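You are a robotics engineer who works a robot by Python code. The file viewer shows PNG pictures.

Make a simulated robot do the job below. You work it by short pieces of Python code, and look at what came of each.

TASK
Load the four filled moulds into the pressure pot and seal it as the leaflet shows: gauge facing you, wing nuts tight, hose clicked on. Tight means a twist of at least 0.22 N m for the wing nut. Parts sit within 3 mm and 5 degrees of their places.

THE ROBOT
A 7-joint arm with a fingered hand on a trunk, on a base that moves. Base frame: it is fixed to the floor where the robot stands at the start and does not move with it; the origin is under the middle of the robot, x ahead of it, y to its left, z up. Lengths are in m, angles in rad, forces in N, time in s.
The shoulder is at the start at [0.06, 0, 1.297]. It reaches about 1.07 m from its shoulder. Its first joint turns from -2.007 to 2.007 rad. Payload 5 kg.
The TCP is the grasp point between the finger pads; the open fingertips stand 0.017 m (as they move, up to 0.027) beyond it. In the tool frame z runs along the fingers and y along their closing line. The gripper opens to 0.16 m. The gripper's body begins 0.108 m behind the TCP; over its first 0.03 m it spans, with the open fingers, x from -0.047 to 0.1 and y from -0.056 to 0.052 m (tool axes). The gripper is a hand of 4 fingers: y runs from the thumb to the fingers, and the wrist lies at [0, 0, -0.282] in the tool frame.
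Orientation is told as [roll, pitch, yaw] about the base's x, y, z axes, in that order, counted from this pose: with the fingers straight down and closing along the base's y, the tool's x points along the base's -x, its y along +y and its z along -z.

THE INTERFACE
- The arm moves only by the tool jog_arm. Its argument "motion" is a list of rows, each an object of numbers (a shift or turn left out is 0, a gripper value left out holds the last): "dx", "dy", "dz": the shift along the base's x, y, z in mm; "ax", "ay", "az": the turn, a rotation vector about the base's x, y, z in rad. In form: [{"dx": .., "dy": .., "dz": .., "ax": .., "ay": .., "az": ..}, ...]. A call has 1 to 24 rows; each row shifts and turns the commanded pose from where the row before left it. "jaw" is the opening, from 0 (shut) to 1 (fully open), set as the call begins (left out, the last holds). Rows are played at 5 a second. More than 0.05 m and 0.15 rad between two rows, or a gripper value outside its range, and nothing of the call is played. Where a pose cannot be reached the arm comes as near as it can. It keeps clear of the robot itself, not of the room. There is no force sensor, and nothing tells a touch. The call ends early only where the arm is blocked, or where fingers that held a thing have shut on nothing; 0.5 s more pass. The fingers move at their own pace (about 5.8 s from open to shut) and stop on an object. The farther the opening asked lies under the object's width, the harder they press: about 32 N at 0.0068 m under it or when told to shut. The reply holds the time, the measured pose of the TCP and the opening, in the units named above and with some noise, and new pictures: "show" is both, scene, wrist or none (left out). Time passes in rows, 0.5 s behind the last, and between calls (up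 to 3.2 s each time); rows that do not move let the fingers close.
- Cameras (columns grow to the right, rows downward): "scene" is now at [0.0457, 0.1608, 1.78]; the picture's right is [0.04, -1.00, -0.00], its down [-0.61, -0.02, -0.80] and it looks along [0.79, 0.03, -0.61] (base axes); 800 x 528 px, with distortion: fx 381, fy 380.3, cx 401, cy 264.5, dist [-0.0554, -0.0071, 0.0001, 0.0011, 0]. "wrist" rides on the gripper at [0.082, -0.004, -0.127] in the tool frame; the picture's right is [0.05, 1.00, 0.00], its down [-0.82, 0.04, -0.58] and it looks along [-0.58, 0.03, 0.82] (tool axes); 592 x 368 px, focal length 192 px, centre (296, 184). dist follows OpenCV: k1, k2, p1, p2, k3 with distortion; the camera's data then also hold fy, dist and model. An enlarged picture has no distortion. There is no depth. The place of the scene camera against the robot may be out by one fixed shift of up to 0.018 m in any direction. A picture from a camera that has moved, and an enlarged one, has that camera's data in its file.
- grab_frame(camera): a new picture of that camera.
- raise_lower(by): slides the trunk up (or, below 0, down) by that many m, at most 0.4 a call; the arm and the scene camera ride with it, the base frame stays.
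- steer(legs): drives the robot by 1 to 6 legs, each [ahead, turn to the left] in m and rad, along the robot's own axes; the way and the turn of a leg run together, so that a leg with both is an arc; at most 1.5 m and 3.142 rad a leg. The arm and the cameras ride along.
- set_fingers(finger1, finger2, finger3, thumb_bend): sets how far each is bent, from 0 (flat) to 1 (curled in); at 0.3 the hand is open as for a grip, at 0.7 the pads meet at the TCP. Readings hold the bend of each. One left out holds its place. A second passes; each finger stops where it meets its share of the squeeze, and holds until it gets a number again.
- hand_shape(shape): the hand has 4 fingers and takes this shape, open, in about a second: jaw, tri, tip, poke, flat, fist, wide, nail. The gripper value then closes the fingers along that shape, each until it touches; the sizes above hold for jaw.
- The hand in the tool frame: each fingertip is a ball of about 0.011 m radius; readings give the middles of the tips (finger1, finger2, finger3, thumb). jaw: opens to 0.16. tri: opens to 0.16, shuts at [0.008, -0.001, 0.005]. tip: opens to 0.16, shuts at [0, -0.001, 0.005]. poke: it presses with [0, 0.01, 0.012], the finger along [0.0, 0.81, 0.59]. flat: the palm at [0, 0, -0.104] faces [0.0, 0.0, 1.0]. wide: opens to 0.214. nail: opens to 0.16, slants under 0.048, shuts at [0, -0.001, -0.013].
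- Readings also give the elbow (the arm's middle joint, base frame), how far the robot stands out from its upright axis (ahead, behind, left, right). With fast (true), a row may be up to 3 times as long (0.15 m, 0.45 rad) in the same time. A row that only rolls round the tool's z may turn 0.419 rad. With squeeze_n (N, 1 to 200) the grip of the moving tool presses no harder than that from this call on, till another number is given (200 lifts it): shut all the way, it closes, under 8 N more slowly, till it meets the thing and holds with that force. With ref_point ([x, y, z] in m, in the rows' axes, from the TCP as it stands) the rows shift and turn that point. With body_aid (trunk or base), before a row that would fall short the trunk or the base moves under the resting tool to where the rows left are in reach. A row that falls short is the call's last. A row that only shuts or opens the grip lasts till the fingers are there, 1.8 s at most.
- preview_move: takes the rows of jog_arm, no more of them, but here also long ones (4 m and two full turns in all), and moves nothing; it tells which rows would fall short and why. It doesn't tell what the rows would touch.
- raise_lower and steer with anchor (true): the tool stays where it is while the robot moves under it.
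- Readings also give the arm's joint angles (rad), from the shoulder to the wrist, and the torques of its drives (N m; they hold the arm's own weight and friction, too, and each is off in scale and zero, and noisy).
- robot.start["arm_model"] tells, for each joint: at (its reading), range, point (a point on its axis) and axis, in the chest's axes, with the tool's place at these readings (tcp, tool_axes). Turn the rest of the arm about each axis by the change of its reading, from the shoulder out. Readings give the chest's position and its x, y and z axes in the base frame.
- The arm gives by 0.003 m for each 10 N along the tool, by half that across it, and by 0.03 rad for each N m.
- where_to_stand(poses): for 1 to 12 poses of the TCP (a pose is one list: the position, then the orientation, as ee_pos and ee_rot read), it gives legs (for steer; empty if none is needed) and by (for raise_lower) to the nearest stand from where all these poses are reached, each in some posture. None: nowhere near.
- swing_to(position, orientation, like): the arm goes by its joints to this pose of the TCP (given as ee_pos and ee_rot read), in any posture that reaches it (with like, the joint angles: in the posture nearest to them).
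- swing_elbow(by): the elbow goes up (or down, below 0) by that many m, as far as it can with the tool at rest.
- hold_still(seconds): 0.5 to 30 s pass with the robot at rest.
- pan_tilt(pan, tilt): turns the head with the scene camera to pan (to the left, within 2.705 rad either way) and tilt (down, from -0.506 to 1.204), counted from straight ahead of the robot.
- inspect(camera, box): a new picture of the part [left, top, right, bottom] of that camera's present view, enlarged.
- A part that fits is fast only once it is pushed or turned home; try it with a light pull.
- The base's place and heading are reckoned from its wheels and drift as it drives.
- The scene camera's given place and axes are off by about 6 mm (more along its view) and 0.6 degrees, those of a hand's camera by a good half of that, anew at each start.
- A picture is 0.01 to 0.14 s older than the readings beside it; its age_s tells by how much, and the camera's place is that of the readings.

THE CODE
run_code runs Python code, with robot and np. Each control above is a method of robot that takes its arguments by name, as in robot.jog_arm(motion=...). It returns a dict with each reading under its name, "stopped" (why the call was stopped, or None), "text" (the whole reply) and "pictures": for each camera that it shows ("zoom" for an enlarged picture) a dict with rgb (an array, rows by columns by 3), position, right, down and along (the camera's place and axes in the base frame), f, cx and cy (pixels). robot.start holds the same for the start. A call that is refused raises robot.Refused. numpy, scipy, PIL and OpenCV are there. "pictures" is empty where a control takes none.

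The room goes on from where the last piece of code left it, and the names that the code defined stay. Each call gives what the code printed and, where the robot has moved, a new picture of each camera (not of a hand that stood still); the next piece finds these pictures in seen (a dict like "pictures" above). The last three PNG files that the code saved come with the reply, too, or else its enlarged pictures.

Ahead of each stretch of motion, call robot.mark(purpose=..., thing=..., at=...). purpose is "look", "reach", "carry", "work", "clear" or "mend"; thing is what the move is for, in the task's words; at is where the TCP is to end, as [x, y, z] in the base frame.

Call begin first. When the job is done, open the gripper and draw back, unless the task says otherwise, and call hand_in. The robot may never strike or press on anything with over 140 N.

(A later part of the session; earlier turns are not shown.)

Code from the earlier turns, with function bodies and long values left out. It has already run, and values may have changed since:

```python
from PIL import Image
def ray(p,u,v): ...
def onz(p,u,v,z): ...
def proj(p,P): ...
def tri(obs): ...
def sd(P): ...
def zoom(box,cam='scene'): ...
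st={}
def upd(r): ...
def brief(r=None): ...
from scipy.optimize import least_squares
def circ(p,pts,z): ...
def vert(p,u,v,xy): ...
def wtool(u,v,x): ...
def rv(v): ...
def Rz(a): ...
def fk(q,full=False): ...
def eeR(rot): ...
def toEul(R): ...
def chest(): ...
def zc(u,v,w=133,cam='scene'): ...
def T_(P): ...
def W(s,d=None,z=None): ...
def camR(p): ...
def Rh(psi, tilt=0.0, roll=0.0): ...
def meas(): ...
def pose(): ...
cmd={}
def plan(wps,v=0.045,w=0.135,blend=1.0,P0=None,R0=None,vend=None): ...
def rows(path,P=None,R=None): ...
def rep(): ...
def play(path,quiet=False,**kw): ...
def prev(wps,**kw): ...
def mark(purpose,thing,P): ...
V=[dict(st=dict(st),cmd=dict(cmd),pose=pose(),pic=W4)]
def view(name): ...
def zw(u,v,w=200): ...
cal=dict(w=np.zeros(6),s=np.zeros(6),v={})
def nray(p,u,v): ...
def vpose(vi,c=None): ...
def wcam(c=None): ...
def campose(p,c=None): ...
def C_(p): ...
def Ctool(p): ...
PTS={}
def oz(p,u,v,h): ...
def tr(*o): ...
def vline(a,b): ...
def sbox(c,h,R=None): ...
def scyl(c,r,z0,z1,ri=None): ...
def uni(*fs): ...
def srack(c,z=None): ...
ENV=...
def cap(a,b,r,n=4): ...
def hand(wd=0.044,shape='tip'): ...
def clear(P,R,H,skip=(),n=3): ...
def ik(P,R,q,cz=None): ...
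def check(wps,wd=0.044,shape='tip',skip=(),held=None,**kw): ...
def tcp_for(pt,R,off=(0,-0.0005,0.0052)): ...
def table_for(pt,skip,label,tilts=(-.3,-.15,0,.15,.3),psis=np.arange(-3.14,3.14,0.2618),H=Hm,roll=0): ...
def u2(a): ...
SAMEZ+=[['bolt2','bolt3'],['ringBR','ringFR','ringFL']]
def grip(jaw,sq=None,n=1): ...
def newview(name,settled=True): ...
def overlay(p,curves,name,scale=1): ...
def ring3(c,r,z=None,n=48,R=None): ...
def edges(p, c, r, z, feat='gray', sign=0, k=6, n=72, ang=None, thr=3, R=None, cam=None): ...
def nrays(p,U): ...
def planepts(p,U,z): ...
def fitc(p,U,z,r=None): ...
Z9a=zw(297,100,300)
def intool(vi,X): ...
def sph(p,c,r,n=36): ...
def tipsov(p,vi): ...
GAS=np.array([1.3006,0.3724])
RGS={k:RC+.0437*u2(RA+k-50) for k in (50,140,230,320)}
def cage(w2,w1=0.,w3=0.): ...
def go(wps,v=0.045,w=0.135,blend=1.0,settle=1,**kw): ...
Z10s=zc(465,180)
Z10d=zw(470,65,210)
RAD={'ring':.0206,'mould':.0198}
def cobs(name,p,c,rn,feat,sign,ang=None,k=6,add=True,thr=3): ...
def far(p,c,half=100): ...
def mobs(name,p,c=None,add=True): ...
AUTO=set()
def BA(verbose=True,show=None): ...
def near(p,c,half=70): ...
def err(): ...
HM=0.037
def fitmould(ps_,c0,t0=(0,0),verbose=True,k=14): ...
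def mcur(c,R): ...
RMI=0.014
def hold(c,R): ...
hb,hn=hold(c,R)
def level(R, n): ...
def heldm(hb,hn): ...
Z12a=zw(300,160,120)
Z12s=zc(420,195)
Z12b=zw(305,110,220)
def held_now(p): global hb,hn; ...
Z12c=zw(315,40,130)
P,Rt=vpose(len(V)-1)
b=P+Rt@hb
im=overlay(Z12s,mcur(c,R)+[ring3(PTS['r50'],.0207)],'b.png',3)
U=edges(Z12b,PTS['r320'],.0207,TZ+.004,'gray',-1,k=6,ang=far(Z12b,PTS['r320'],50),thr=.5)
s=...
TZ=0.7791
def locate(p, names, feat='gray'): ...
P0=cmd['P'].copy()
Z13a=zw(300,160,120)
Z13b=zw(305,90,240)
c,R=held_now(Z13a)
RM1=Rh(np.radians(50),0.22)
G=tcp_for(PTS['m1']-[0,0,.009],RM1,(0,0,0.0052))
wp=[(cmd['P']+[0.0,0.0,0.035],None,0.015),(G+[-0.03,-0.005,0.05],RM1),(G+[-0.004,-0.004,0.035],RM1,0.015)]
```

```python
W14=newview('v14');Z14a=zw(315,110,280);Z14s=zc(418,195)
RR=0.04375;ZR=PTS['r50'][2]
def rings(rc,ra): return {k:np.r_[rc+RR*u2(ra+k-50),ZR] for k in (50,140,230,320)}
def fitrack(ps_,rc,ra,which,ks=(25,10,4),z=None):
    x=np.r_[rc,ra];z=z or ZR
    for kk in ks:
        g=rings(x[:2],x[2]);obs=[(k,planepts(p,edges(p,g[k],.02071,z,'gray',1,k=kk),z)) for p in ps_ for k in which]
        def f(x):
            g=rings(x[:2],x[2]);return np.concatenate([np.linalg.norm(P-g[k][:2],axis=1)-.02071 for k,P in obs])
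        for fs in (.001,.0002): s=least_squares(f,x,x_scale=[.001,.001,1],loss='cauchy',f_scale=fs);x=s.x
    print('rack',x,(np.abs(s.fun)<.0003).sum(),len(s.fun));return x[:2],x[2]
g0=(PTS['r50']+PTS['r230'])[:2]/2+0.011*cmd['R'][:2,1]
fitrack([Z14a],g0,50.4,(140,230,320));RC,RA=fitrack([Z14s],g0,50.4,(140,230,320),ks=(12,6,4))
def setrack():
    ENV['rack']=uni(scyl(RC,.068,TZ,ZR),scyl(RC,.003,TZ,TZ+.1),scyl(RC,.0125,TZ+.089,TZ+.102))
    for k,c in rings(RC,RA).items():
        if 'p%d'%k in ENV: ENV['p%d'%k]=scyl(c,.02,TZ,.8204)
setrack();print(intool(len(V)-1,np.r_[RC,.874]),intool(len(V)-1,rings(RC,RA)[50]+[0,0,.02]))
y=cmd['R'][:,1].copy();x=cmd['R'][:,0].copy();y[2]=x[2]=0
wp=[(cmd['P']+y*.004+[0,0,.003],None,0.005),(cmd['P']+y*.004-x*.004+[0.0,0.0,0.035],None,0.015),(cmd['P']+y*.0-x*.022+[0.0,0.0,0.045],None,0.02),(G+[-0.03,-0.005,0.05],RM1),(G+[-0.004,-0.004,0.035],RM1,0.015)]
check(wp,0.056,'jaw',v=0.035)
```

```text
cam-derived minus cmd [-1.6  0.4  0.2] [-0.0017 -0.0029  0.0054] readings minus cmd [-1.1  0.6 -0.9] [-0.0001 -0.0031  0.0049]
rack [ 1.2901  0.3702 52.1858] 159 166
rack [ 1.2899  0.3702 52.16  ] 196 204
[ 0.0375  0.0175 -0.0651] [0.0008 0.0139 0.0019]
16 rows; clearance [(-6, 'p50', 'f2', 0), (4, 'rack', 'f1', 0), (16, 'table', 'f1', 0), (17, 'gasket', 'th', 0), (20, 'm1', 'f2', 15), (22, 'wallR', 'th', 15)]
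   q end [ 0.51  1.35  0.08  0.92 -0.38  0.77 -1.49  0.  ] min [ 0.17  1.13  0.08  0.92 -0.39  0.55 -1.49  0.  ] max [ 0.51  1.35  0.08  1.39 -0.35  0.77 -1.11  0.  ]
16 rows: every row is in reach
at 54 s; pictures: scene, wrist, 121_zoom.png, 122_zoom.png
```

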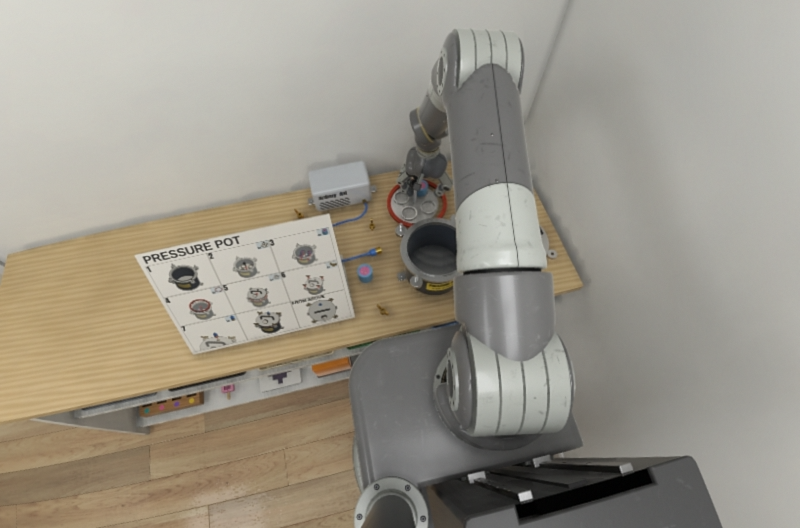

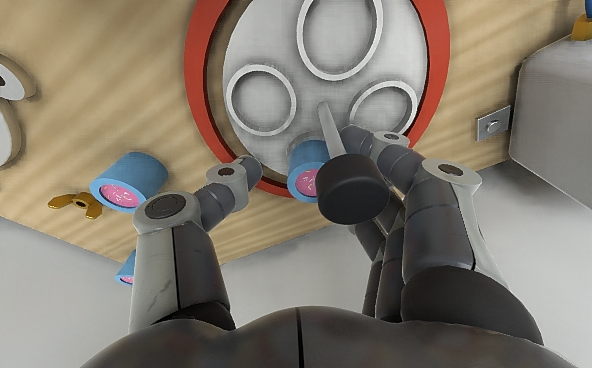

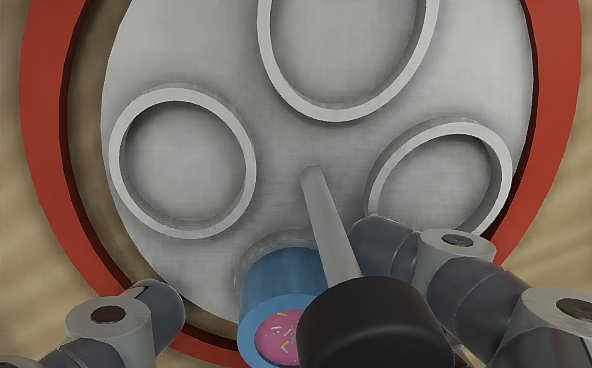

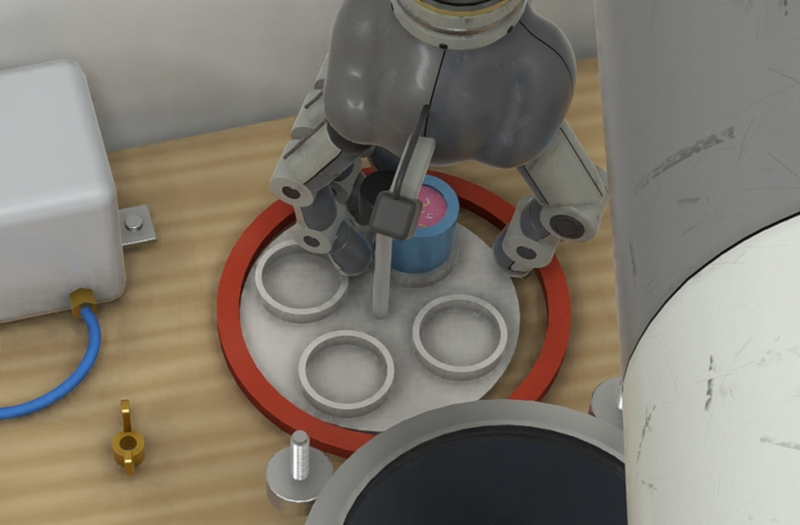

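```python
mark('reach','filled mould',G)
go(wp,v=0.035)
W15=newview('v15');Z15a=zw(297,150,200);Z15s=zc(418,195)
c,R=fitmould([Z15a],PTS['m1']);print(PTS['m1'])
RC,RA=fitrack([Z15s],RC,RA,(140,230,320),ks=(12,6,4));setrack()
mobs('p50',Z15s,rings(RC,RA)[50]+[0,0,.029],add=False);print(rings(RC,RA)[50]);print(st['fingertips'])
```

```text
t 58.0 stop None | cmd [1.6089 0.425  0.8472] fk-cmd [-0.7 -0.7 -2. ] ee-cmd [ 0.   0.2 -1.7] rot err [-0.003  0.004  0.004] w 0.0562
   q [0.522, 1.356, 0.103, 0.913, -0.414, 0.778, -1.482] tau [-2.22, -32.02, -1.07, -12.05, -0.15, -0.47, 0.18] chest z 1.2971 elbow [1.421 0.086 1.342]
cam-derived minus cmd [ 0.3 -0.3 -1.1] [-0.0028  0.0016  0.0045] readings minus cmd [-0.3 -0.2 -1.8] [-0.0033  0.0037  0.0036]
top [1.6148 0.4302 0.8161] tilt [0.    0.002] bottom [1.6147 0.4302 0.7791] inl 288 288
[1.6136 0.4299 0.8161]
rack [ 1.2909  0.3686 50.6539] 216 216
p50 scene None [1.3188 0.4024 0.0209] 46/49
[1.3186 0.4025 0.7913]
[[0.0301, 0.0387, 0.0059], [-0.0001, 0.0381, 0.0057], [-0.0297, 0.0376, 0.0058], [0.0003, -0.0411, 0.0037]]
at 58 s; pictures: scene, wrist, 127_zoom.png, 128_zoom.png
```

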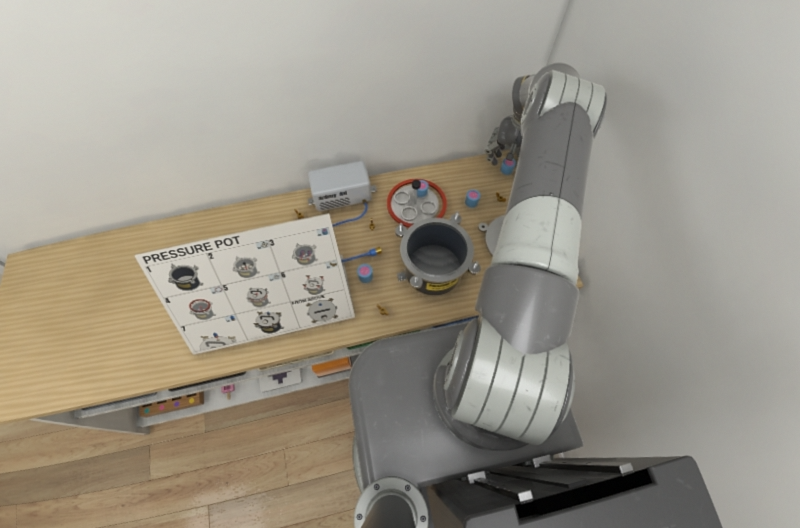

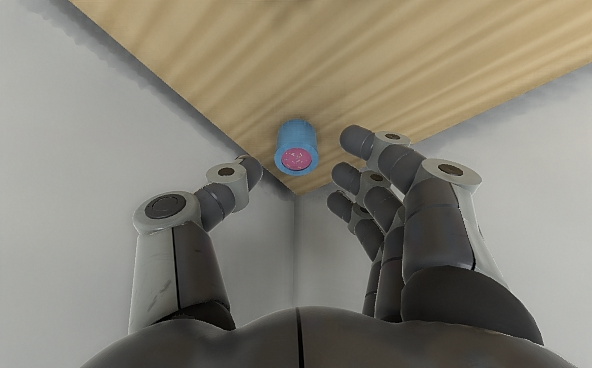

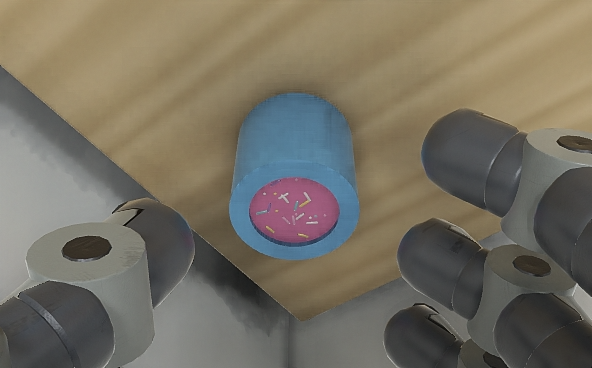

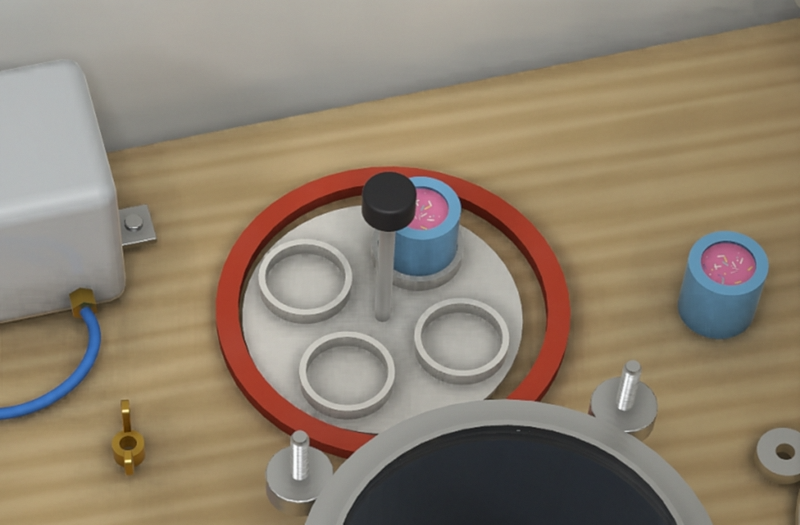

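```python
G=tcp_for(c-[0,0,.0075],RM1,(0,0,0.0052))-err()
mark('reach','filled mould',G)
go([(G+[0,0,0.022],RM1),(G,RM1)],v=0.014,blend=0.7,settle=0)
r=grip(0,8)
W16=newview('v16');Z16a=zw(300,168,110)
c,R=fitmould([Z16a],c);hb,hn=hold(c,R);print(hb,hn)
def plan_place(k,psi,hover=.005):
    RP=level(Rz(np.radians(psi)-np.arctan2(-cmd['R'][0,1],cmd['R'][1,1]))@cmd['R'],hn);return rings(RC,RA)[k]+[0,0,hover]-RP@hb,RP
PP,RP=plan_place(320,138);ENV.pop('m1',None)
wp=[(cmd['P']+[-0.002,-0.002,0.02],None,0.011),(cmd['P']+[-0.05,-0.005,0.028],plan_place(320,62)[1]),(np.r_[1.43,0.41,PP[2]+.022],plan_place(320,110)[1]),(np.r_[1.375,0.35,PP[2]+.024],RP),(PP+[0.006,-.003,0.012],RP),(PP,RP,0.008)]
check(wp,0.03,'jaw',held=heldm(hb,hn),v=0.03)
```

```text
t 59.1 stop None | cmd [1.6142 0.4297 0.8152] fk-cmd [ 0.4 -0.7 -1.2] ee-cmd [-0.1  0.6 -0.4] rot err [-0.003  0.004  0.002] w 0.0562
   q [0.522, 1.454, 0.105, 0.794, -0.417, 0.801, -1.501] tau [-1.66, -32.23, -1.3, -11.25, -0.15, -0.42, 0.17] chest z 1.2971 elbow [1.419 0.089 1.306]
t 62.6 w 0.0216 None tips [[0.0304, 0.0087, 0.0059], [0.0005, 0.03, 0.0059], [-0.0305, 0.0068, 0.0065], [0.0004, -0.028, 0.0039]] [0.71, 0.6, 0.71, 0.62]
cam-derived minus cmd [-0.4 -0.8 -1. ] [-0.0016  0.0016  0.0072] readings minus cmd [-0.6  0.5 -0.9] [-0.0013  0.0029  0.0027]
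top [1.6126 0.4324 0.8167] tilt [-0.016 -0.018] bottom [1.6133 0.4318 0.7797] inl 234 235
[0.0062 0.0015 0.0341] [-0.2168  0.0248 -0.9759]
19 rows; clearance [(4, 'table', 'held', 0), (5, 'rack', 'held', 18), (15, 'p50', 'th', 18), (23, 'gasket', 'f1', 18), (23, 'wallR', 'th', 0), (27, 'm3', 'f1', 8)]
   q end [ 0.45  1.12  0.27  1.59 -0.2   0.46 -2.83  0.  ] min [ 0.45  1.09  0.1   0.81 -0.42  0.46 -2.89  0.  ] max [ 0.52  1.44  0.28  1.6  -0.19  0.79 -1.49  0.  ]
19 rows: every row is in reach
at 63 s; pictures: scene, wrist, 133_zoom.png
```

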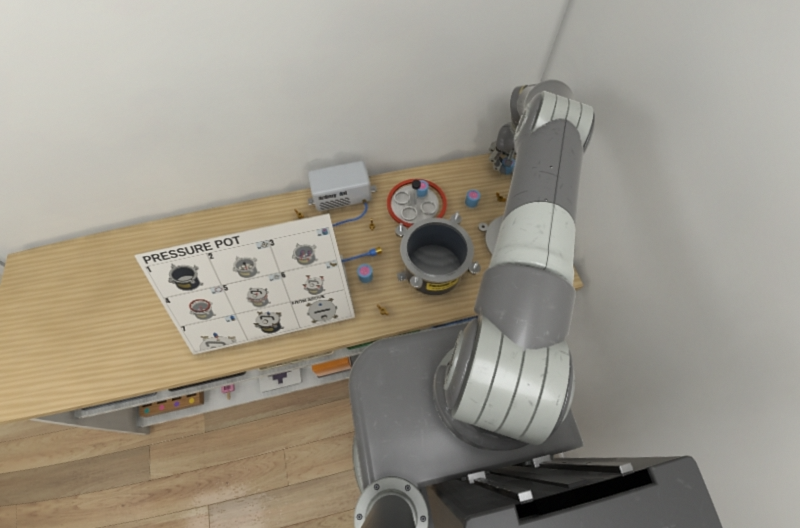

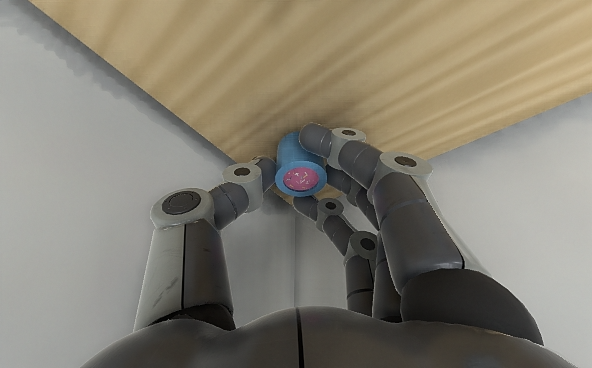

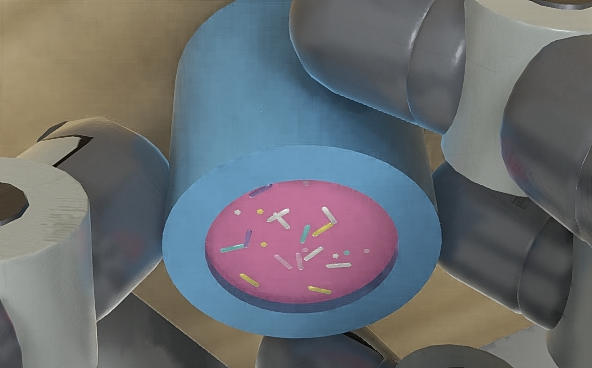

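```python
PP,RP=plan_place(320,135)
wp=[(cmd['P']+[-0.002,-0.002,0.02],None,0.011),(cmd['P']+[-0.05,-0.005,0.028],plan_place(320,62)[1]),(np.r_[1.43,0.41,PP[2]+.022],plan_place(320,108)[1]),(np.r_[1.375,0.352,PP[2]+.024],plan_place(320,130)[1]),(PP+[0.006,-.003,0.012],RP),(PP,RP,0.008)]
mark('carry','filled mould',PP-[0,0,.013])
go(wp,v=0.03,settle=2)
W17=newview('v17');Z17a=zw(300,160,130);Z17s=zc(425,200);Z17b=zw(300,170,260)
c,R=held_now(Z17a)
```

```text
t 66.6 stop None | cmd [1.3273 0.3416 0.8308] fk-cmd [-0.8 -1.3 -0.4] ee-cmd [-1.4 -1.6 -0.2] rot err [-0.    -0.003 -0.   ] w 0.021
   q [0.607, 1.169, 0.489, 1.609, -0.723, 0.494, -2.388] tau [-2.16, -26.09, 4.61, -7.08, 0.05, -0.36, 0.21] chest z 1.2971 elbow [1.425 0.061 1.416]
cam-derived minus cmd [-2.1 -1.4 -1.8] [ 0.0003 -0.0028  0.0012] readings minus cmd [-1.1 -1.5 -0.3] [-0.0005 -0.003  -0.0001]
top [1.3231 0.3389 0.8324] tilt [0.021 0.009] bottom [1.3228 0.3397 0.7954] inl 250 252
in hand [0.0056 0.0018 0.0343] [-0.1932  0.0313 -0.9806]
at 67 s; pictures: scene, wrist, 138_zoom.png, 139_zoom.png, 140_zoom.png
```

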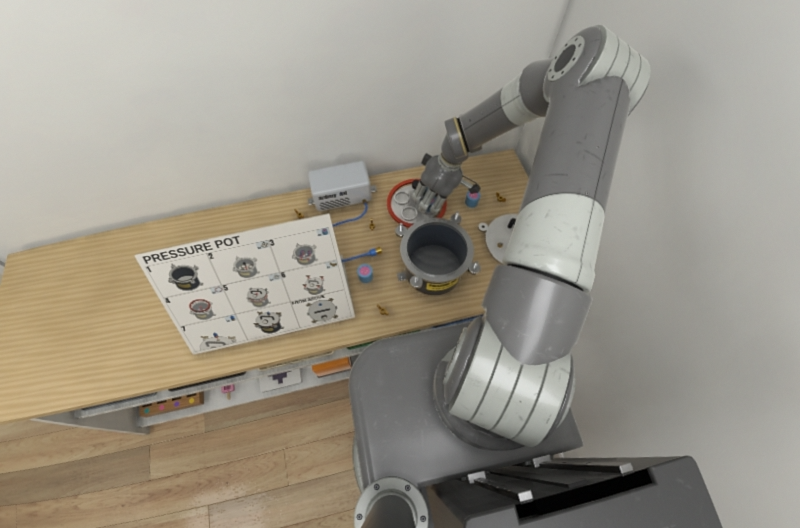

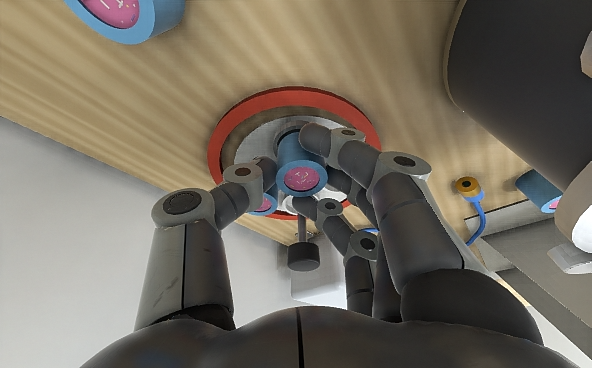

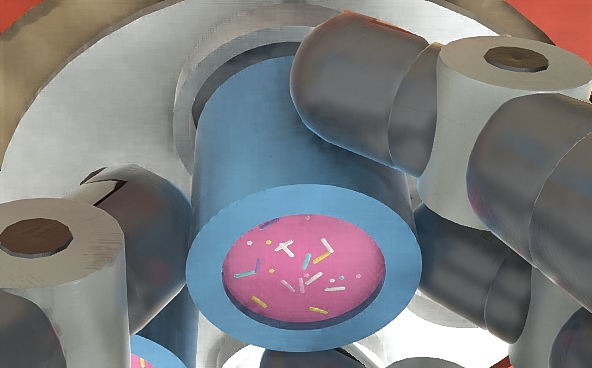

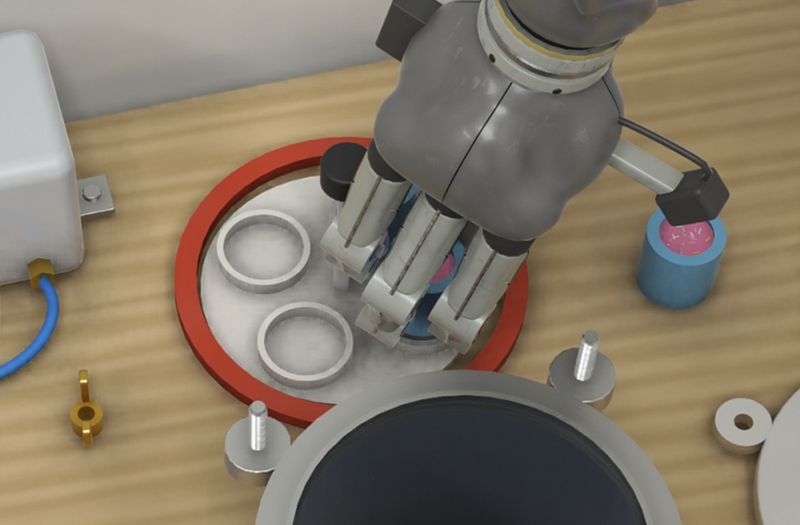

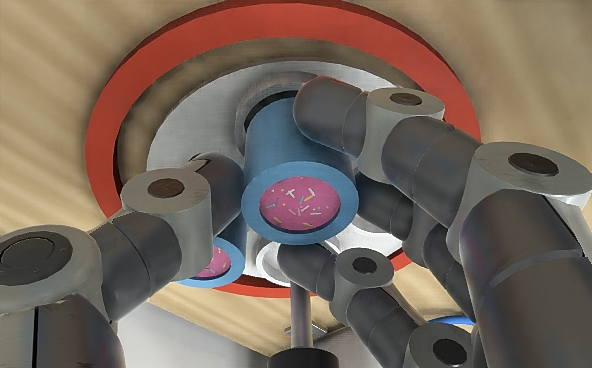

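```python
def fit3(obs,c0,r0,ks=(8,4)):
    # one level circle from several pictures: obs=[(p,feat,sign,ang)]
    x=np.r_[c0,r0]
    for kk in ks:
        O=[(p,edges(p,x[:2],x[3],x[2],f,s,k=kk,ang=a)) for p,f,s,a in obs]
        f=lambda x:np.concatenate([np.linalg.norm(planepts(p,U,x[2])-x[:2],axis=1)-x[3] for p,U in O])
        for fs in (.0006,.00015): s=least_squares(f,x,x_scale=.001,loss='cauchy',f_scale=fs);x=s.x
    print('circle',x,(np.abs(s.fun)<.0003).sum(),len(s.fun));return x
rc12=(PTS['r50']+PTS['r230'])/2
pl=fit3([(Z12b,'blue',-1,None),(Z12s,'blue',-1,far(Z12s,rc12,95))],np.r_[rc12[:2],.7833],.0717)
ga=fit3([(Z10d,'red',-1,far(Z10d,GAS,100)),(Z10s,'red',-1,far(Z10s,GAS,90)),(Z9a,'red',-1,far(Z9a,GAS,150))],np.r_[GAS,TZ+.007],.091)
gi=fit3([(Z10d,'gray',1,far(Z10d,GAS,100)),(Z10s,'gray',1,far(Z10s,GAS,70)),(Z9a,'gray',1,far(Z9a,GAS,150)),(Z12b,'gray',1,None)],ga[:3],.0795)
```

```text
circle [1.3018 0.3641 0.783  0.0723] 68 74
circle [1.3013 0.3718 0.7858 0.0912] 132 134
circle [1.3014 0.3717 0.7861 0.0796] 161 172
at 67 s; pictures: none, as the robot has not moved
```

```python
RPL,ZPL,RGO,RGI,ZG=.0722,.7833,.0912,.0796,.786
def locate2(vi,cs,ks=(12,4)):
    for kk in ks:
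        obs=[(p,c,r,edges(p,c,r,c[2],f,s,k=kk,ang=a),w) for p,c,r,f,s,a,w in cs]
        def f(e):
            cal['v'][vi]=e;return np.concatenate([w*(np.linalg.norm(planepts(p,U,c[2])-c[:2],axis=1)-r) for p,c,r,U,w in obs]+[e[:3]*.1,e[3:]*.1]*3)
        for fs in (.0006,.00012):
            s=least_squares(f,cal['v'].get(vi,np.zeros(6)),x_scale=.001,loss='cauchy',f_scale=fs);cal['v'][vi]=s.x
    print('view corr',(s.x*1000).round(1),['%d/%d'%((np.abs(np.linalg.norm(planepts(p,U,c[2])-c[:2],axis=1)-r)<.00025).sum(),len(U)) for p,c,r,U,w in obs])
def fitgas(p,g):
    for kk in (14,5): g=fitc(p,edges(p,g,RGO,ZG,'red',-1,k=kk,ang=far(p,g,90)),ZG,RGO)[0][:2]
    return g
GAS=fitgas(Z15s,GAS);print(GAS,fitgas(Z17s,GAS));fitrack([Z17s],RC,RA,(140,230),ks=(6,4))
Z17c=zw(120,40,130)
rg=rings(RC,RA)
locate2(len(V)-1,[(Z17a,rg[320],.02071,'gray',1,near(Z17a,rg[320],90),1),(Z17b,np.r_[RC,ZPL],RPL,'blue',-1,None,1),(Z17b,np.r_[GAS,ZG],RGI,'red',1,near(Z17b,GAS,55),.7),(Z17c,PTS['m3'],.02004,'cyan',-1,far(Z17c,PTS['m3'],100),.7)])
c,R=held_now(Z17a);b=c-HM*R[:,2];print('offset',(b-rg[320])*1000)
overlay(Z17a,mcur(c,R)+[ring3(rg[320],.0207),ring3(RC,RPL,ZPL,120)],'a.png',1.5);overlay(Z17b,[ring3(GAS,RGI,ZG,120),ring3(RC,RPL,ZPL,120),ring3(rg[140],.0207),ring3(rg[50]+[0,0,.029],.02)],'b.png',1.5);
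im=overlay(Z17s,mcur(c,R)+[ring3(rg[320],.0207)],'c.png',3);Image.fromarray(im[600:1100,900:1650]).save('c.png')
```

```text
[1.2969 0.3711] [1.2971 0.371 ]
rack [ 1.2908  0.3686 50.7039] 144 144
view corr [ 1.   0.3  0.4 -0.5 -3.1 -1.5] ['32/43', '26/31', '52/70', '32/32']
top [1.3247 0.3391 0.8327] tilt [0.021 0.006] bottom [1.3245 0.3399 0.7957] inl 250 252
in hand [0.0056 0.0018 0.0343] [-0.1932  0.0313 -0.9807]
offset [-0.2078 -0.9688  4.4075]
at 67 s; pictures: a.png, b.png, c.png
```

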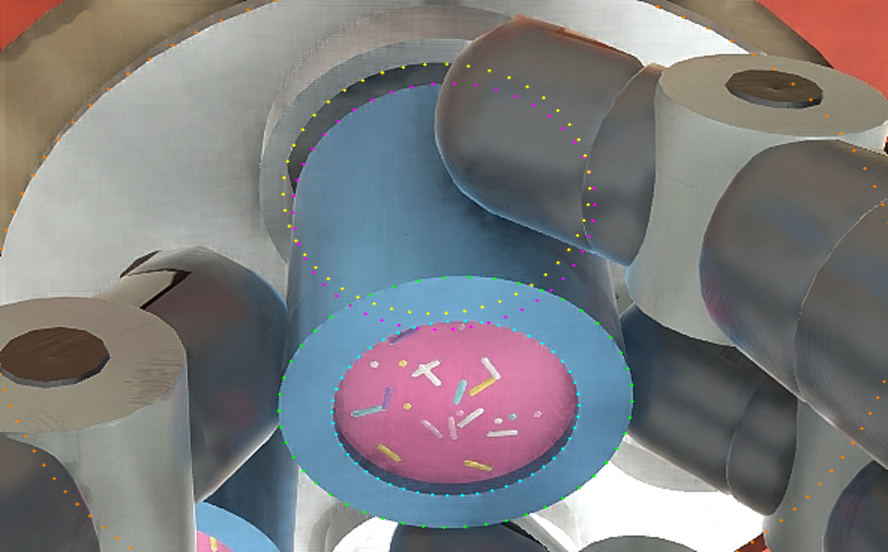

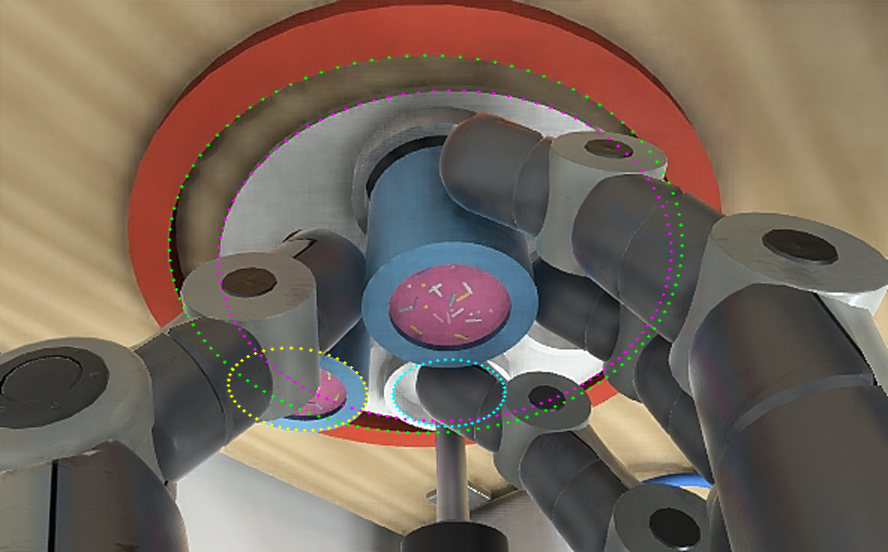

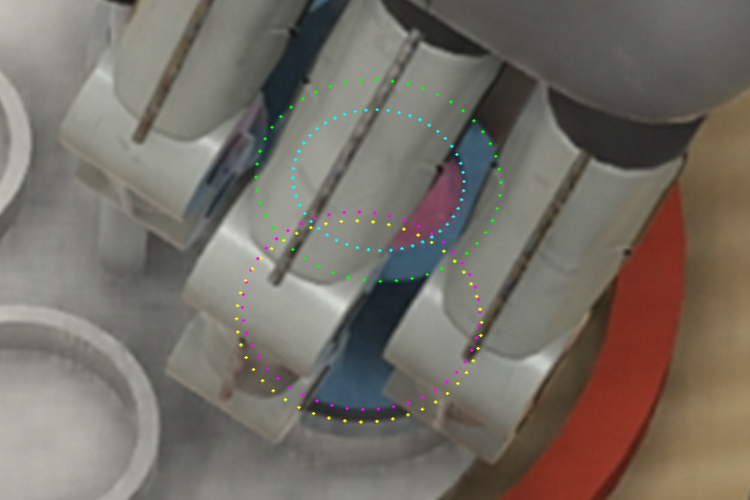

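```python
def fittop(p,c0,t0=(0,0)):
    x=np.r_[c0,t0]
    for kk in (12,6,3):
        c=x[:3];R=rv([x[3],x[4],0])
        obs=[(.02004,edges(p,c,.02,c[2],'cyan',-1,k=kk,ang=far(p,c,88),R=R,thr=5)),(RMI,edges(p,c,RMI,c[2],'cyan',1,k=kk,R=R,thr=5,ang=near(p,c,85))),(RMI,edges(p,c,RMI,c[2],'green',1,k=kk,R=R,thr=5,ang=far(p,c,85)))]
        a,Rc=campose(p);D=[(r,nrays(p,U)@Rc.T) for r,U in obs]
        def f(x):
            n=rv([x[3],x[4],0])[:,2];return np.concatenate([np.linalg.norm(a+d*(((x[:3]-a)@n)/(d@n))[:,None]-x[:3],axis=1)-r for r,d in D])
        for fs in (.0004,.0001): s=least_squares(f,x,loss='cauchy',f_scale=fs,x_scale=[.001]*3+[.02]*2);x=s.x
    print('top',x[:3],'tilt',x[3:].round(3),(np.abs(s.fun)<.00015).sum(),len(s.fun));return x
def insert(off):
    P0=cmd['P'].copy()-[off[0],off[1],0]
    go([(P0+[0,0,-.001],None,0.0015),(P0+[0,0,-off[2]-.0072],None)],v=0.003,blend=0.3,settle=0)
insert(b-rg[320])
W18=newview('v18');Z18a=zw(300,160,130);Z18s=zc(425,200)
P,Rt=vpose(len(V)-1);print('expected top',P+Rt@(hb+HM*hn));fittop(Z18a,P+Rt@(hb+HM*hn));fitrack([Z18s],RC,RA,(140,230),ks=(8,4))
```

```text
t 68.1 stop None | cmd [1.3275 0.3426 0.8192] fk-cmd [ 0.1 -0.9 -0.7] ee-cmd [-0.6 -0.9 -0.5] rot err [-0.    -0.003 -0.002] w 0.021
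   q [0.602, 1.196, 0.482, 1.588, -0.726, 0.485, -2.388] tau [-1.97, -25.53, 4.01, -6.59, -0.04, -0.25, 0.15] chest z 1.2971 elbow [1.425 0.067 1.406]
cam-derived minus cmd [-2.1 -2.6  0.7] [ 0.0004 -0.0026  0.0013] readings minus cmd [-0.2 -0.9 -0.6] [-0.0002 -0.0027 -0.0017]
expected top [1.3239 0.3399 0.8214]
top [1.3236 0.3401 0.8211] tilt [0.022 0.014] 216 216
rack [ 1.2905  0.3691 50.5569] 140 144
at 68 s; pictures: scene, wrist, 145_zoom.png, 146_zoom.png
```

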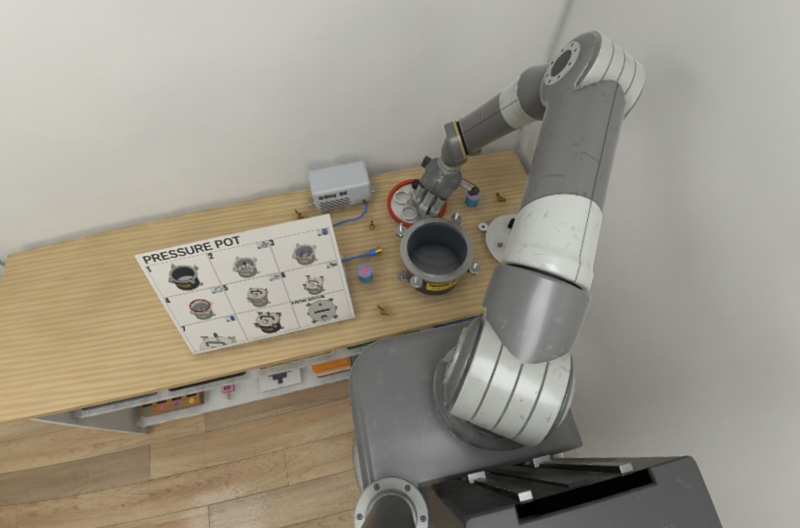

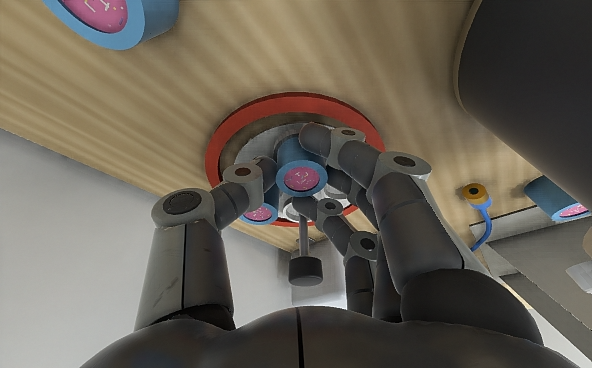

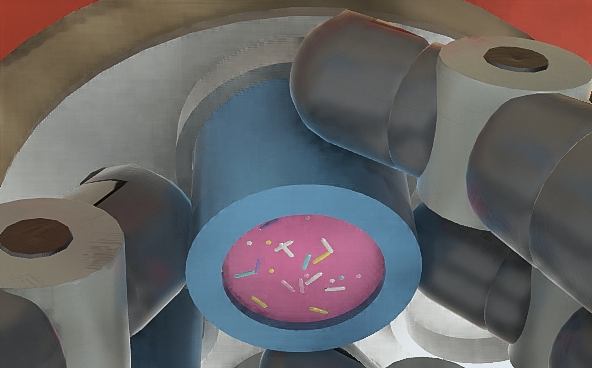

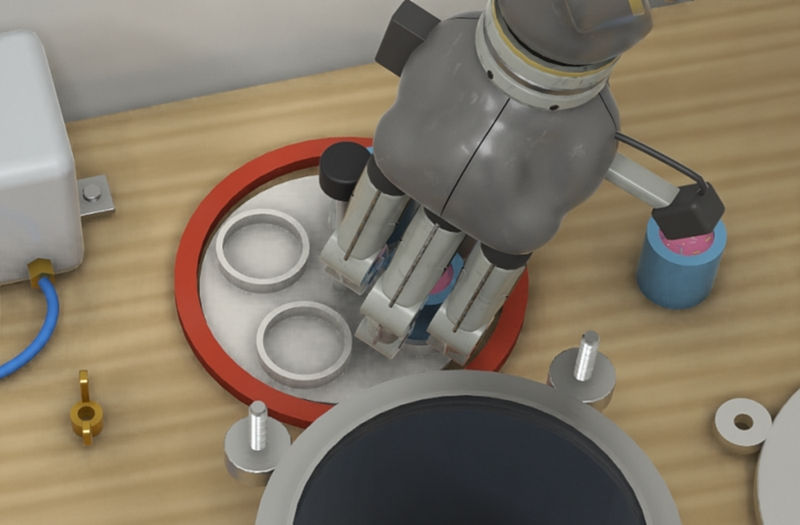

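```python
mark('clear','filled mould',cmd['P']+[0,0,.03])
r=upd(robot.set_fingers(finger1=.56,finger2=.56,finger3=.56,thumb_bend=.56));print(st['fingertips'],st['bend'],st['clock'])
_hand=hand
def hand(wd=0.044,shape='tip'):
    H=_hand(wd,shape);H['box']=np.array([[-.052,0,z,.017] for z in(-.17,-.19)]);return H
Z19s=zc(425,200);RC,RA=fitrack([Z19s],RC,RA,(140,230),ks=(12,4));ENV['p320']=None;setrack()
for psi in (35,40,45,50,55):
  for tilt in (-.22,-.26,-.3):
    for roll in (0,-.06,-.1):
        R=Rh(np.radians(psi),tilt,roll);G=tcp_for(PTS['m4']-[0,0,.006],R,(0,0,.0052));print(psi,tilt,roll,[x for x in clear(G,R,hand(.056,'jaw'),n=5) if x[1] not in('m4','table')][:3])
```

```text
[[0.0303, 0.014, 0.0054], [0.0002, 0.0363, 0.0059], [-0.0296, 0.0127, 0.0043], [0.0001, -0.0386, 0.0047]] [0.68, 0.57, 0.7, 0.57] 69.4
rack [ 1.2905  0.3691 50.5504] 139 144
35 -0.22 0 [(10, 'leaflet', 'cam'), (25, 'pot', 'palm'), (37, 'nutF', 'th')]
35 -0.22 -0.06 [(17, 'leaflet', 'cam'), (19, 'pot', 'palm'), (34, 'nutF', 'th')]
35 -0.22 -0.1 [(16, 'pot', 'palm'), (22, 'leaflet', 'cam'), (33, 'nutF', 'th')]
35 -0.26 0 [(11, 'leaflet', 'cam'), (21, 'pot', 'palm'), (33, 'studs', 'palm')]
35 -0.26 -0.06 [(16, 'pot', 'palm'), (18, 'leaflet', 'cam'), (30, 'studs', 'box')]
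35 -0.26 -0.1 [(12, 'pot', 'palm'), (23, 'leaflet', 'cam'), (29, 'studs', 'box')]
35 -0.3 0 [(12, 'leaflet', 'cam'), (17, 'pot', 'palm'), (27, 'studs', 'palm')]
35 -0.3 -0.06 [(12, 'pot', 'palm'), (19, 'leaflet', 'cam'), (24, 'studs', 'box')]
35 -0.3 -0.1 [(8, 'pot', 'palm'), (22, 'studs', 'box'), (24, 'leaflet', 'cam')]
40 -0.22 0 [(13, 'leaflet', 'cam'), (26, 'pot', 'palm'), (34, 'studs', 'palm')]
40 -0.22 -0.06 [(19, 'leaflet', 'palm'), (20, 'pot', 'palm'), (34, 'studs', 'palm')]
40 -0.22 -0.1 [(16, 'pot', 'palm'), (21, 'leaflet', 'palm'), (35, 'studs', 'palm')]
40 -0.26 0 [(14, 'leaflet', 'cam'), (22, 'pot', 'palm'), (29, 'studs', 'palm')]
40 -0.26 -0.06 [(17, 'pot', 'palm'), (22, 'leaflet', 'cam'), (29, 'studs', 'palm')]
40 -0.26 -0.1 [(13, 'pot', 'palm'), (26, 'leaflet', 'palm'), (30, 'studs', 'box')]
40 -0.3 0 [(15, 'leaflet', 'cam'), (19, 'pot', 'palm'), (24, 'studs', 'palm')]
40 -0.3 -0.06 [(13, 'pot', 'palm'), (23, 'leaflet', 'cam'), (24, 'studs', 'palm')]
40 -0.3 -0.1 [(9, 'pot', 'palm'), (24, 'studs', 'box'), (27, 'leaflet', 'cam')]
45 -0.22 0 [(14, 'leaflet', 'palm'), (28, 'pot', 'palm'), (32, 'studs', 'palm')]
45 -0.22 -0.06 [(17, 'leaflet', 'palm'), (21, 'pot', 'palm'), (31, 'studs', 'palm')]
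45 -0.22 -0.1 [(17, 'pot', 'palm'), (19, 'leaflet', 'palm'), (30, 'studs', 'palm')]
45 -0.26 0 [(18, 'leaflet', 'cam'), (24, 'pot', 'palm'), (27, 'studs', 'palm')]
45 -0.26 -0.06 [(18, 'pot', 'palm'), (22, 'leaflet', 'palm'), (25, 'studs', 'palm')]
45 -0.26 -0.1 [(14, 'pot', 'palm'), (24, 'leaflet', 'palm'), (25, 'studs', 'palm')]
45 -0.3 0 [(18, 'leaflet', 'cam'), (21, 'pot', 'palm'), (21, 'studs', 'palm')]
45 -0.3 -0.06 [(15, 'pot', 'palm'), (20, 'studs', 'palm'), (26, 'leaflet', 'cam')]
45 -0.3 -0.1 [(11, 'pot', 'palm'), (20, 'studs', 'palm'), (29, 'leaflet', 'palm')]
50 -0.22 0 [(11, 'leaflet', 'palm'), (28, 'pot', 'th'), (30, 'studs', 'palm')]
50 -0.22 -0.06 [(15, 'leaflet', 'palm'), (23, 'pot', 'palm'), (28, 'studs', 'palm')]
50 -0.22 -0.1 [(17, 'leaflet', 'palm'), (19, 'pot', 'palm'), (27, 'studs', 'palm')]
50 -0.26 0 [(17, 'leaflet', 'palm'), (25, 'studs', 'palm'), (26, 'pot', 'th')]
50 -0.26 -0.06 [(20, 'leaflet', 'palm'), (21, 'pot', 'palm'), (23, 'studs', 'palm')]
50 -0.26 -0.1 [(16, 'pot', 'palm'), (21, 'studs', 'palm'), (22, 'leaflet', 'palm')]
50 -0.3 0 [(20, 'studs', 'palm'), (22, 'leaflet', 'cam'), (25, 'pot', 'palm')]
50 -0.3 -0.06 [(17, 'studs', 'palm'), (18, 'pot', 'palm'), (25, 'leaflet', 'palm')]
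50 -0.3 -0.1 [(13, 'pot', 'palm'), (16, 'studs', 'palm'), (27, 'leaflet', 'palm')]
55 -0.22 0 [(8, 'leaflet', 'palm'), (26, 'pot', 'th'), (29, 'studs', 'palm')]
55 -0.22 -0.06 [(13, 'leaflet', 'palm'), (24, 'pot', 'th'), (26, 'studs', 'palm')]
55 -0.22 -0.1 [(15, 'leaflet', 'palm'), (21, 'pot', 'palm'), (24, 'studs', 'palm')]
55 -0.26 0 [(14, 'leaflet', 'palm'), (24, 'pot', 'th'), (24, 'studs', 'palm')]
55 -0.26 -0.06 [(18, 'leaflet', 'palm'), (21, 'studs', 'palm'), (23, 'pot', 'th')]
55 -0.26 -0.1 [(19, 'pot', 'palm'), (19, 'studs', 'palm'), (20, 'leaflet', 'palm')]
55 -0.3 0 [(19, 'leaflet', 'palm'), (20, 'studs', 'palm'), (23, 'pot', 'th')]
55 -0.3 -0.06 [(16, 'studs', 'palm'), (21, 'pot', 'th'), (23, 'leaflet', 'palm')]
55 -0.3 -0.1 [(14, 'studs', 'palm'), (16, 'pot', 'palm'), (25, 'leaflet', 'palm')]
at 69 s; pictures: scene, wrist, 149_zoom.png
```

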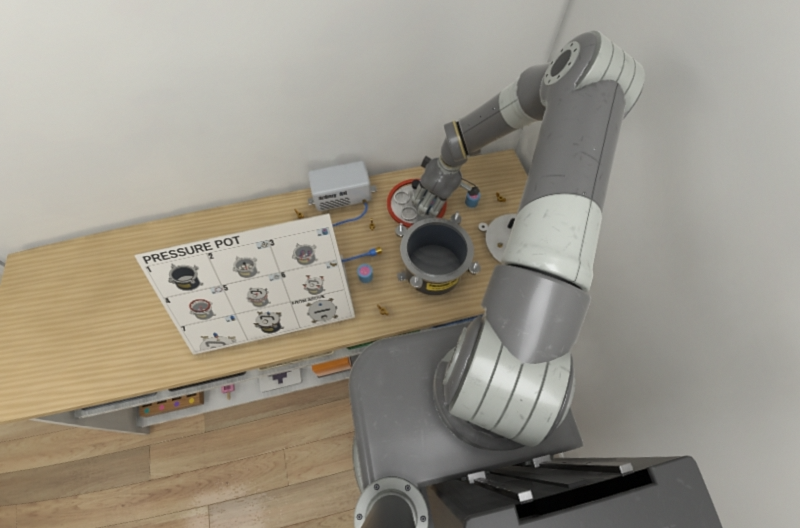

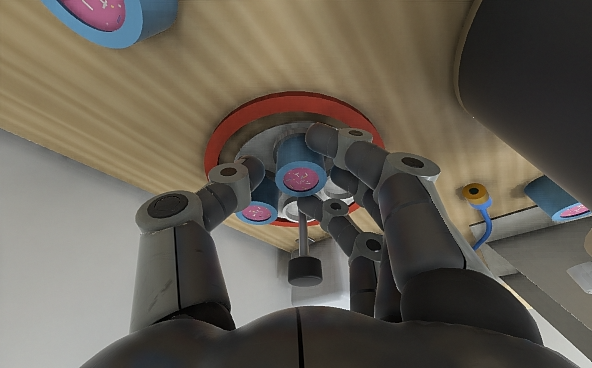

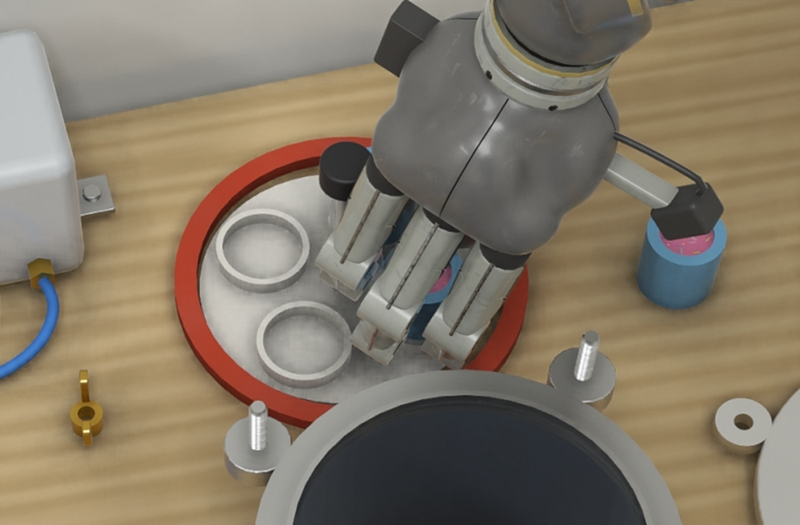

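```python
RM4=Rh(np.radians(45),-.24,-.03);G=tcp_for(PTS['m4']-[0,0,.0065],RM4,(0,0,.0052))
P0=cmd['P'].copy()
wp=[(P0+[0,0,.028],None,.012),(P0+[.02,-.012,.06],None,.02),(np.array([1.33,.325,.93]),Rh(np.radians(125),.15),.03),(np.array([1.20,.26,.962]),Rh(np.radians(65),-.15)),(np.array([1.122,.185,.945]),RM4),(G+[.008,.003,.075],RM4,.025),(G+[0.002,0.0,.03],RM4,.015)]
check(wp+[(G,RM4,.01)],0.054,'jaw',v=.035)
for i,(P,R) in enumerate(plan(wp+[(G,RM4,.01)],v=.035)): print(i,P,clear(P,R,cage(.05,.008,.008) if i<6 else hand(.054,'jaw')))
```

```text
28 rows; clearance [(4, 'p320', 'f2', 0), (7, 'm4', 'f2', 25), (12, 'rack', 'f1', 0), (13, 'leaflet', 'palm', 22), (13, 'table', 'f3', 27), (15, 'gasket', 'f1', 0)]
   q end [ 0.14  1.06  0.36  1.96 -0.48  0.37 -0.48  0.  ] min [ 0.14  0.77  0.36  1.59 -0.72  0.37 -2.45  0.  ] max [ 0.65  1.19  0.5   2.04 -0.35  0.84 -0.48  0.  ]
28 rows: every row is in reach
0 [1.3275 0.3426 0.8223] [(1, 'p320', 'f3'), (2, 'rack', 'f3'), (15, 'p50', 'th')]
1 [1.3275 0.3426 0.831 ] [(1, 'p320', 'f1'), (2, 'rack', 'f3'), (16, 'p50', 'th')]
2 [1.3287 0.3419 0.8433] [(3, 'rack', 'f3'), (6, 'p320', 'f1'), (22, 'p50', 'th')]
3 [1.3343 0.3385 0.8575] [(3, 'rack', 'f3'), (20, 'p320', 'f1'), (34, 'pot', 'f1')]
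4 [1.3416 0.3331 0.8747] [(8, 'rack', 'f3'), (32, 'studs', 'f1'), (36, 'pot', 'f1')]
5 [1.3406 0.3288 0.8974] [(15, 'rack', 'f3'), (39, 'studs', 'f1'), (42, 'pot', 'f1')]
6 [1.3307 0.3247 0.9205] [(33, 'pot', 'f1'), (38, 'rack', 'f3'), (49, 'studs', 'f1')]
7 [1.3169 0.3184 0.9329] [(38, 'pot', 'f1'), (50, 'rack', 'f3'), (60, 'studs', 'f1')]
8 [1.301  0.3105 0.9371] [(37, 'pot', 'f1'), (56, 'studs', 'f1'), (59, 'rack', 'f3')]
9 [1.285  0.3025 0.9411] [(40, 'pot', 'f1'), (43, 'studs', 'f1'), (63, 'rack', 'th')]
10 [1.269  0.2945 0.945 ] [(36, 'studs', 'f1'), (45, 'pot', 'f1'), (70, 'rack', 'th')]
11 [1.253  0.2865 0.949 ] [(30, 'studs', 'f1'), (53, 'pot', 'f1'), (81, 'rack', 'th')]
12 [1.237  0.2785 0.9529] [(32, 'studs', 'f1'), (51, 'pot', 'th'), (95, 'rack', 'th')]
13 [1.221  0.2705 0.9568] [(41, 'studs', 'f1'), (49, 'pot', 'th'), (109, 'leaflet', 'f1')]
14 [1.2039 0.2604 0.9595] [(34, 'studs', 'th'), (49, 'pot', 'th'), (93, 'leaflet', 'f1')]
15 [1.1828 0.2432 0.958 ] [(15, 'studs', 'th'), (46, 'pot', 'th'), (73, 'leaflet', 'f1')]
16 [1.1584 0.22   0.9529] [(20, 'studs', 'th'), (41, 'pot', 'th'), (49, 'leaflet', 'f1')]
17 [1.1352 0.1977 0.9461] [(28, 'leaflet', 'f1'), (41, 'pot', 'th'), (50, 'studs', 'th')]
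18 [1.1196 0.183  0.9318] [(17, 'leaflet', 'f1'), (40, 'pot', 'th'), (65, 'studs', 'th')]
19 [1.1116 0.1757 0.91  ] [(14, 'leaflet', 'f1'), (31, 'pot', 'th'), (62, 'studs', 'th')]
20 [1.1064 0.1712 0.8897] [(14, 'leaflet', 'f1'), (29, 'pot', 'th'), (57, 'studs', 'th')]
21 [1.1034 0.1692 0.8732] [(15, 'leaflet', 'palm'), (26, 'pot', 'th'), (43, 'm4', 'f3')]
22 [1.1014 0.1682 0.8586] [(13, 'leaflet', 'palm'), (23, 'pot', 'th'), (30, 'm4', 'f2')]
23 [1.0999 0.1675 0.8453] [(13, 'leaflet', 'palm'), (18, 'm4', 'f2'), (24, 'pot', 'th')]
24 [1.0989 0.1673 0.8342] [(10, 'm4', 'f2'), (15, 'leaflet', 'palm'), (25, 'pot', 'th')]
25 [1.0982 0.1673 0.8244] [(7, 'm4', 'f2'), (17, 'leaflet', 'palm'), (22, 'table', 'f3')]
26 [1.0977 0.1673 0.8172] [(7, 'm4', 'f2'), (15, 'table', 'f3'), (18, 'leaflet', 'palm')]
27 [1.0976 0.1673 0.8146] [(7, 'm4', 'f2'), (13, 'table', 'f3'), (18, 'leaflet', 'palm')]
at 69 s; pictures: scene, wrist
```

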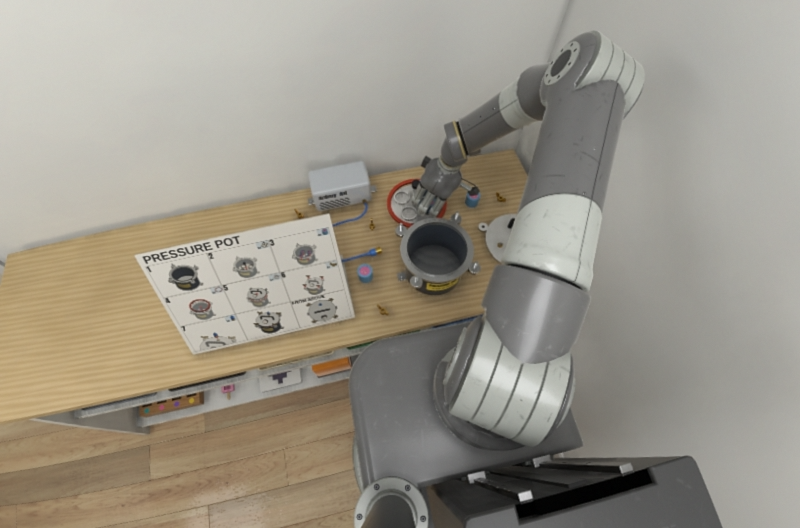

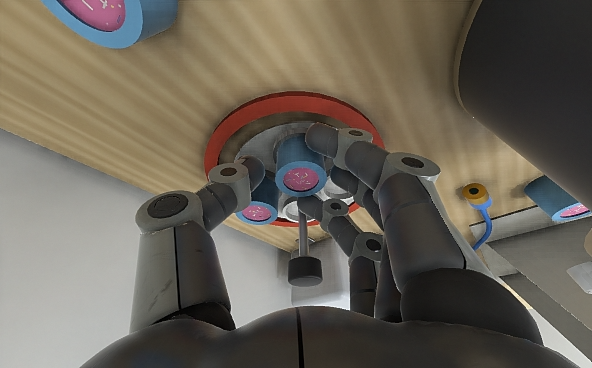

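```python
wp=[(P0+[0,0,.028],None,.012),(P0+[.02,-.012,.06],None,.02),(np.array([1.33,.325,.93]),Rh(np.radians(125),.15),.03),(np.array([1.20,.26,.972]),Rh(np.radians(65),-.15)),(np.array([1.125,.185,.95]),RM4),(G+[.011,.003,.075],RM4,.025)]
mark('reach','filled mould',G)
go(wp,v=.035);print(st['fingertips'])
W20=newview('v20');Z20a=zw(297,130,200);Z20s=zc(375,245,170);Z20r=zc(418,195)
c,R=fitmould([Z20a],PTS['m4']);print(PTS['m4'])
```

```text
t 74.3 stop None | cmd [1.1086 0.1703 0.8896] fk-cmd [-2.5 -2.2 -1.7] ee-cmd [-3.1 -2.5 -2.4] rot err [ 0.002 -0.001  0.005] w 0.0692
   q [0.052, 0.848, 0.248, 2.044, -0.079, 0.461, -0.857] tau [-1.91, -21.25, 0.82, -5.84, -0.07, 0.29, 0.05] chest z 1.2969 elbow [1.236 0.071 1.525]
[[0.0301, 0.0385, 0.0058], [0.0004, 0.0378, 0.0065], [-0.0301, 0.0376, 0.0054], [-0.0006, -0.0402, 0.0036]]
cam-derived minus cmd [-3.6 -0.8 -3.5] [0.0023 0.0006 0.0062] readings minus cmd [-2.8 -2.3 -2. ] [ 0.002  -0.0011  0.0052]
top [1.0964 0.1668 0.8149] tilt [-0.001 -0.   ] bottom [1.0964 0.1668 0.7779] inl 268 288
[1.0966 0.1665 0.816 ]
at 74 s; pictures: scene, wrist, 155_zoom.png, 156_zoom.png, 157_zoom.png
```

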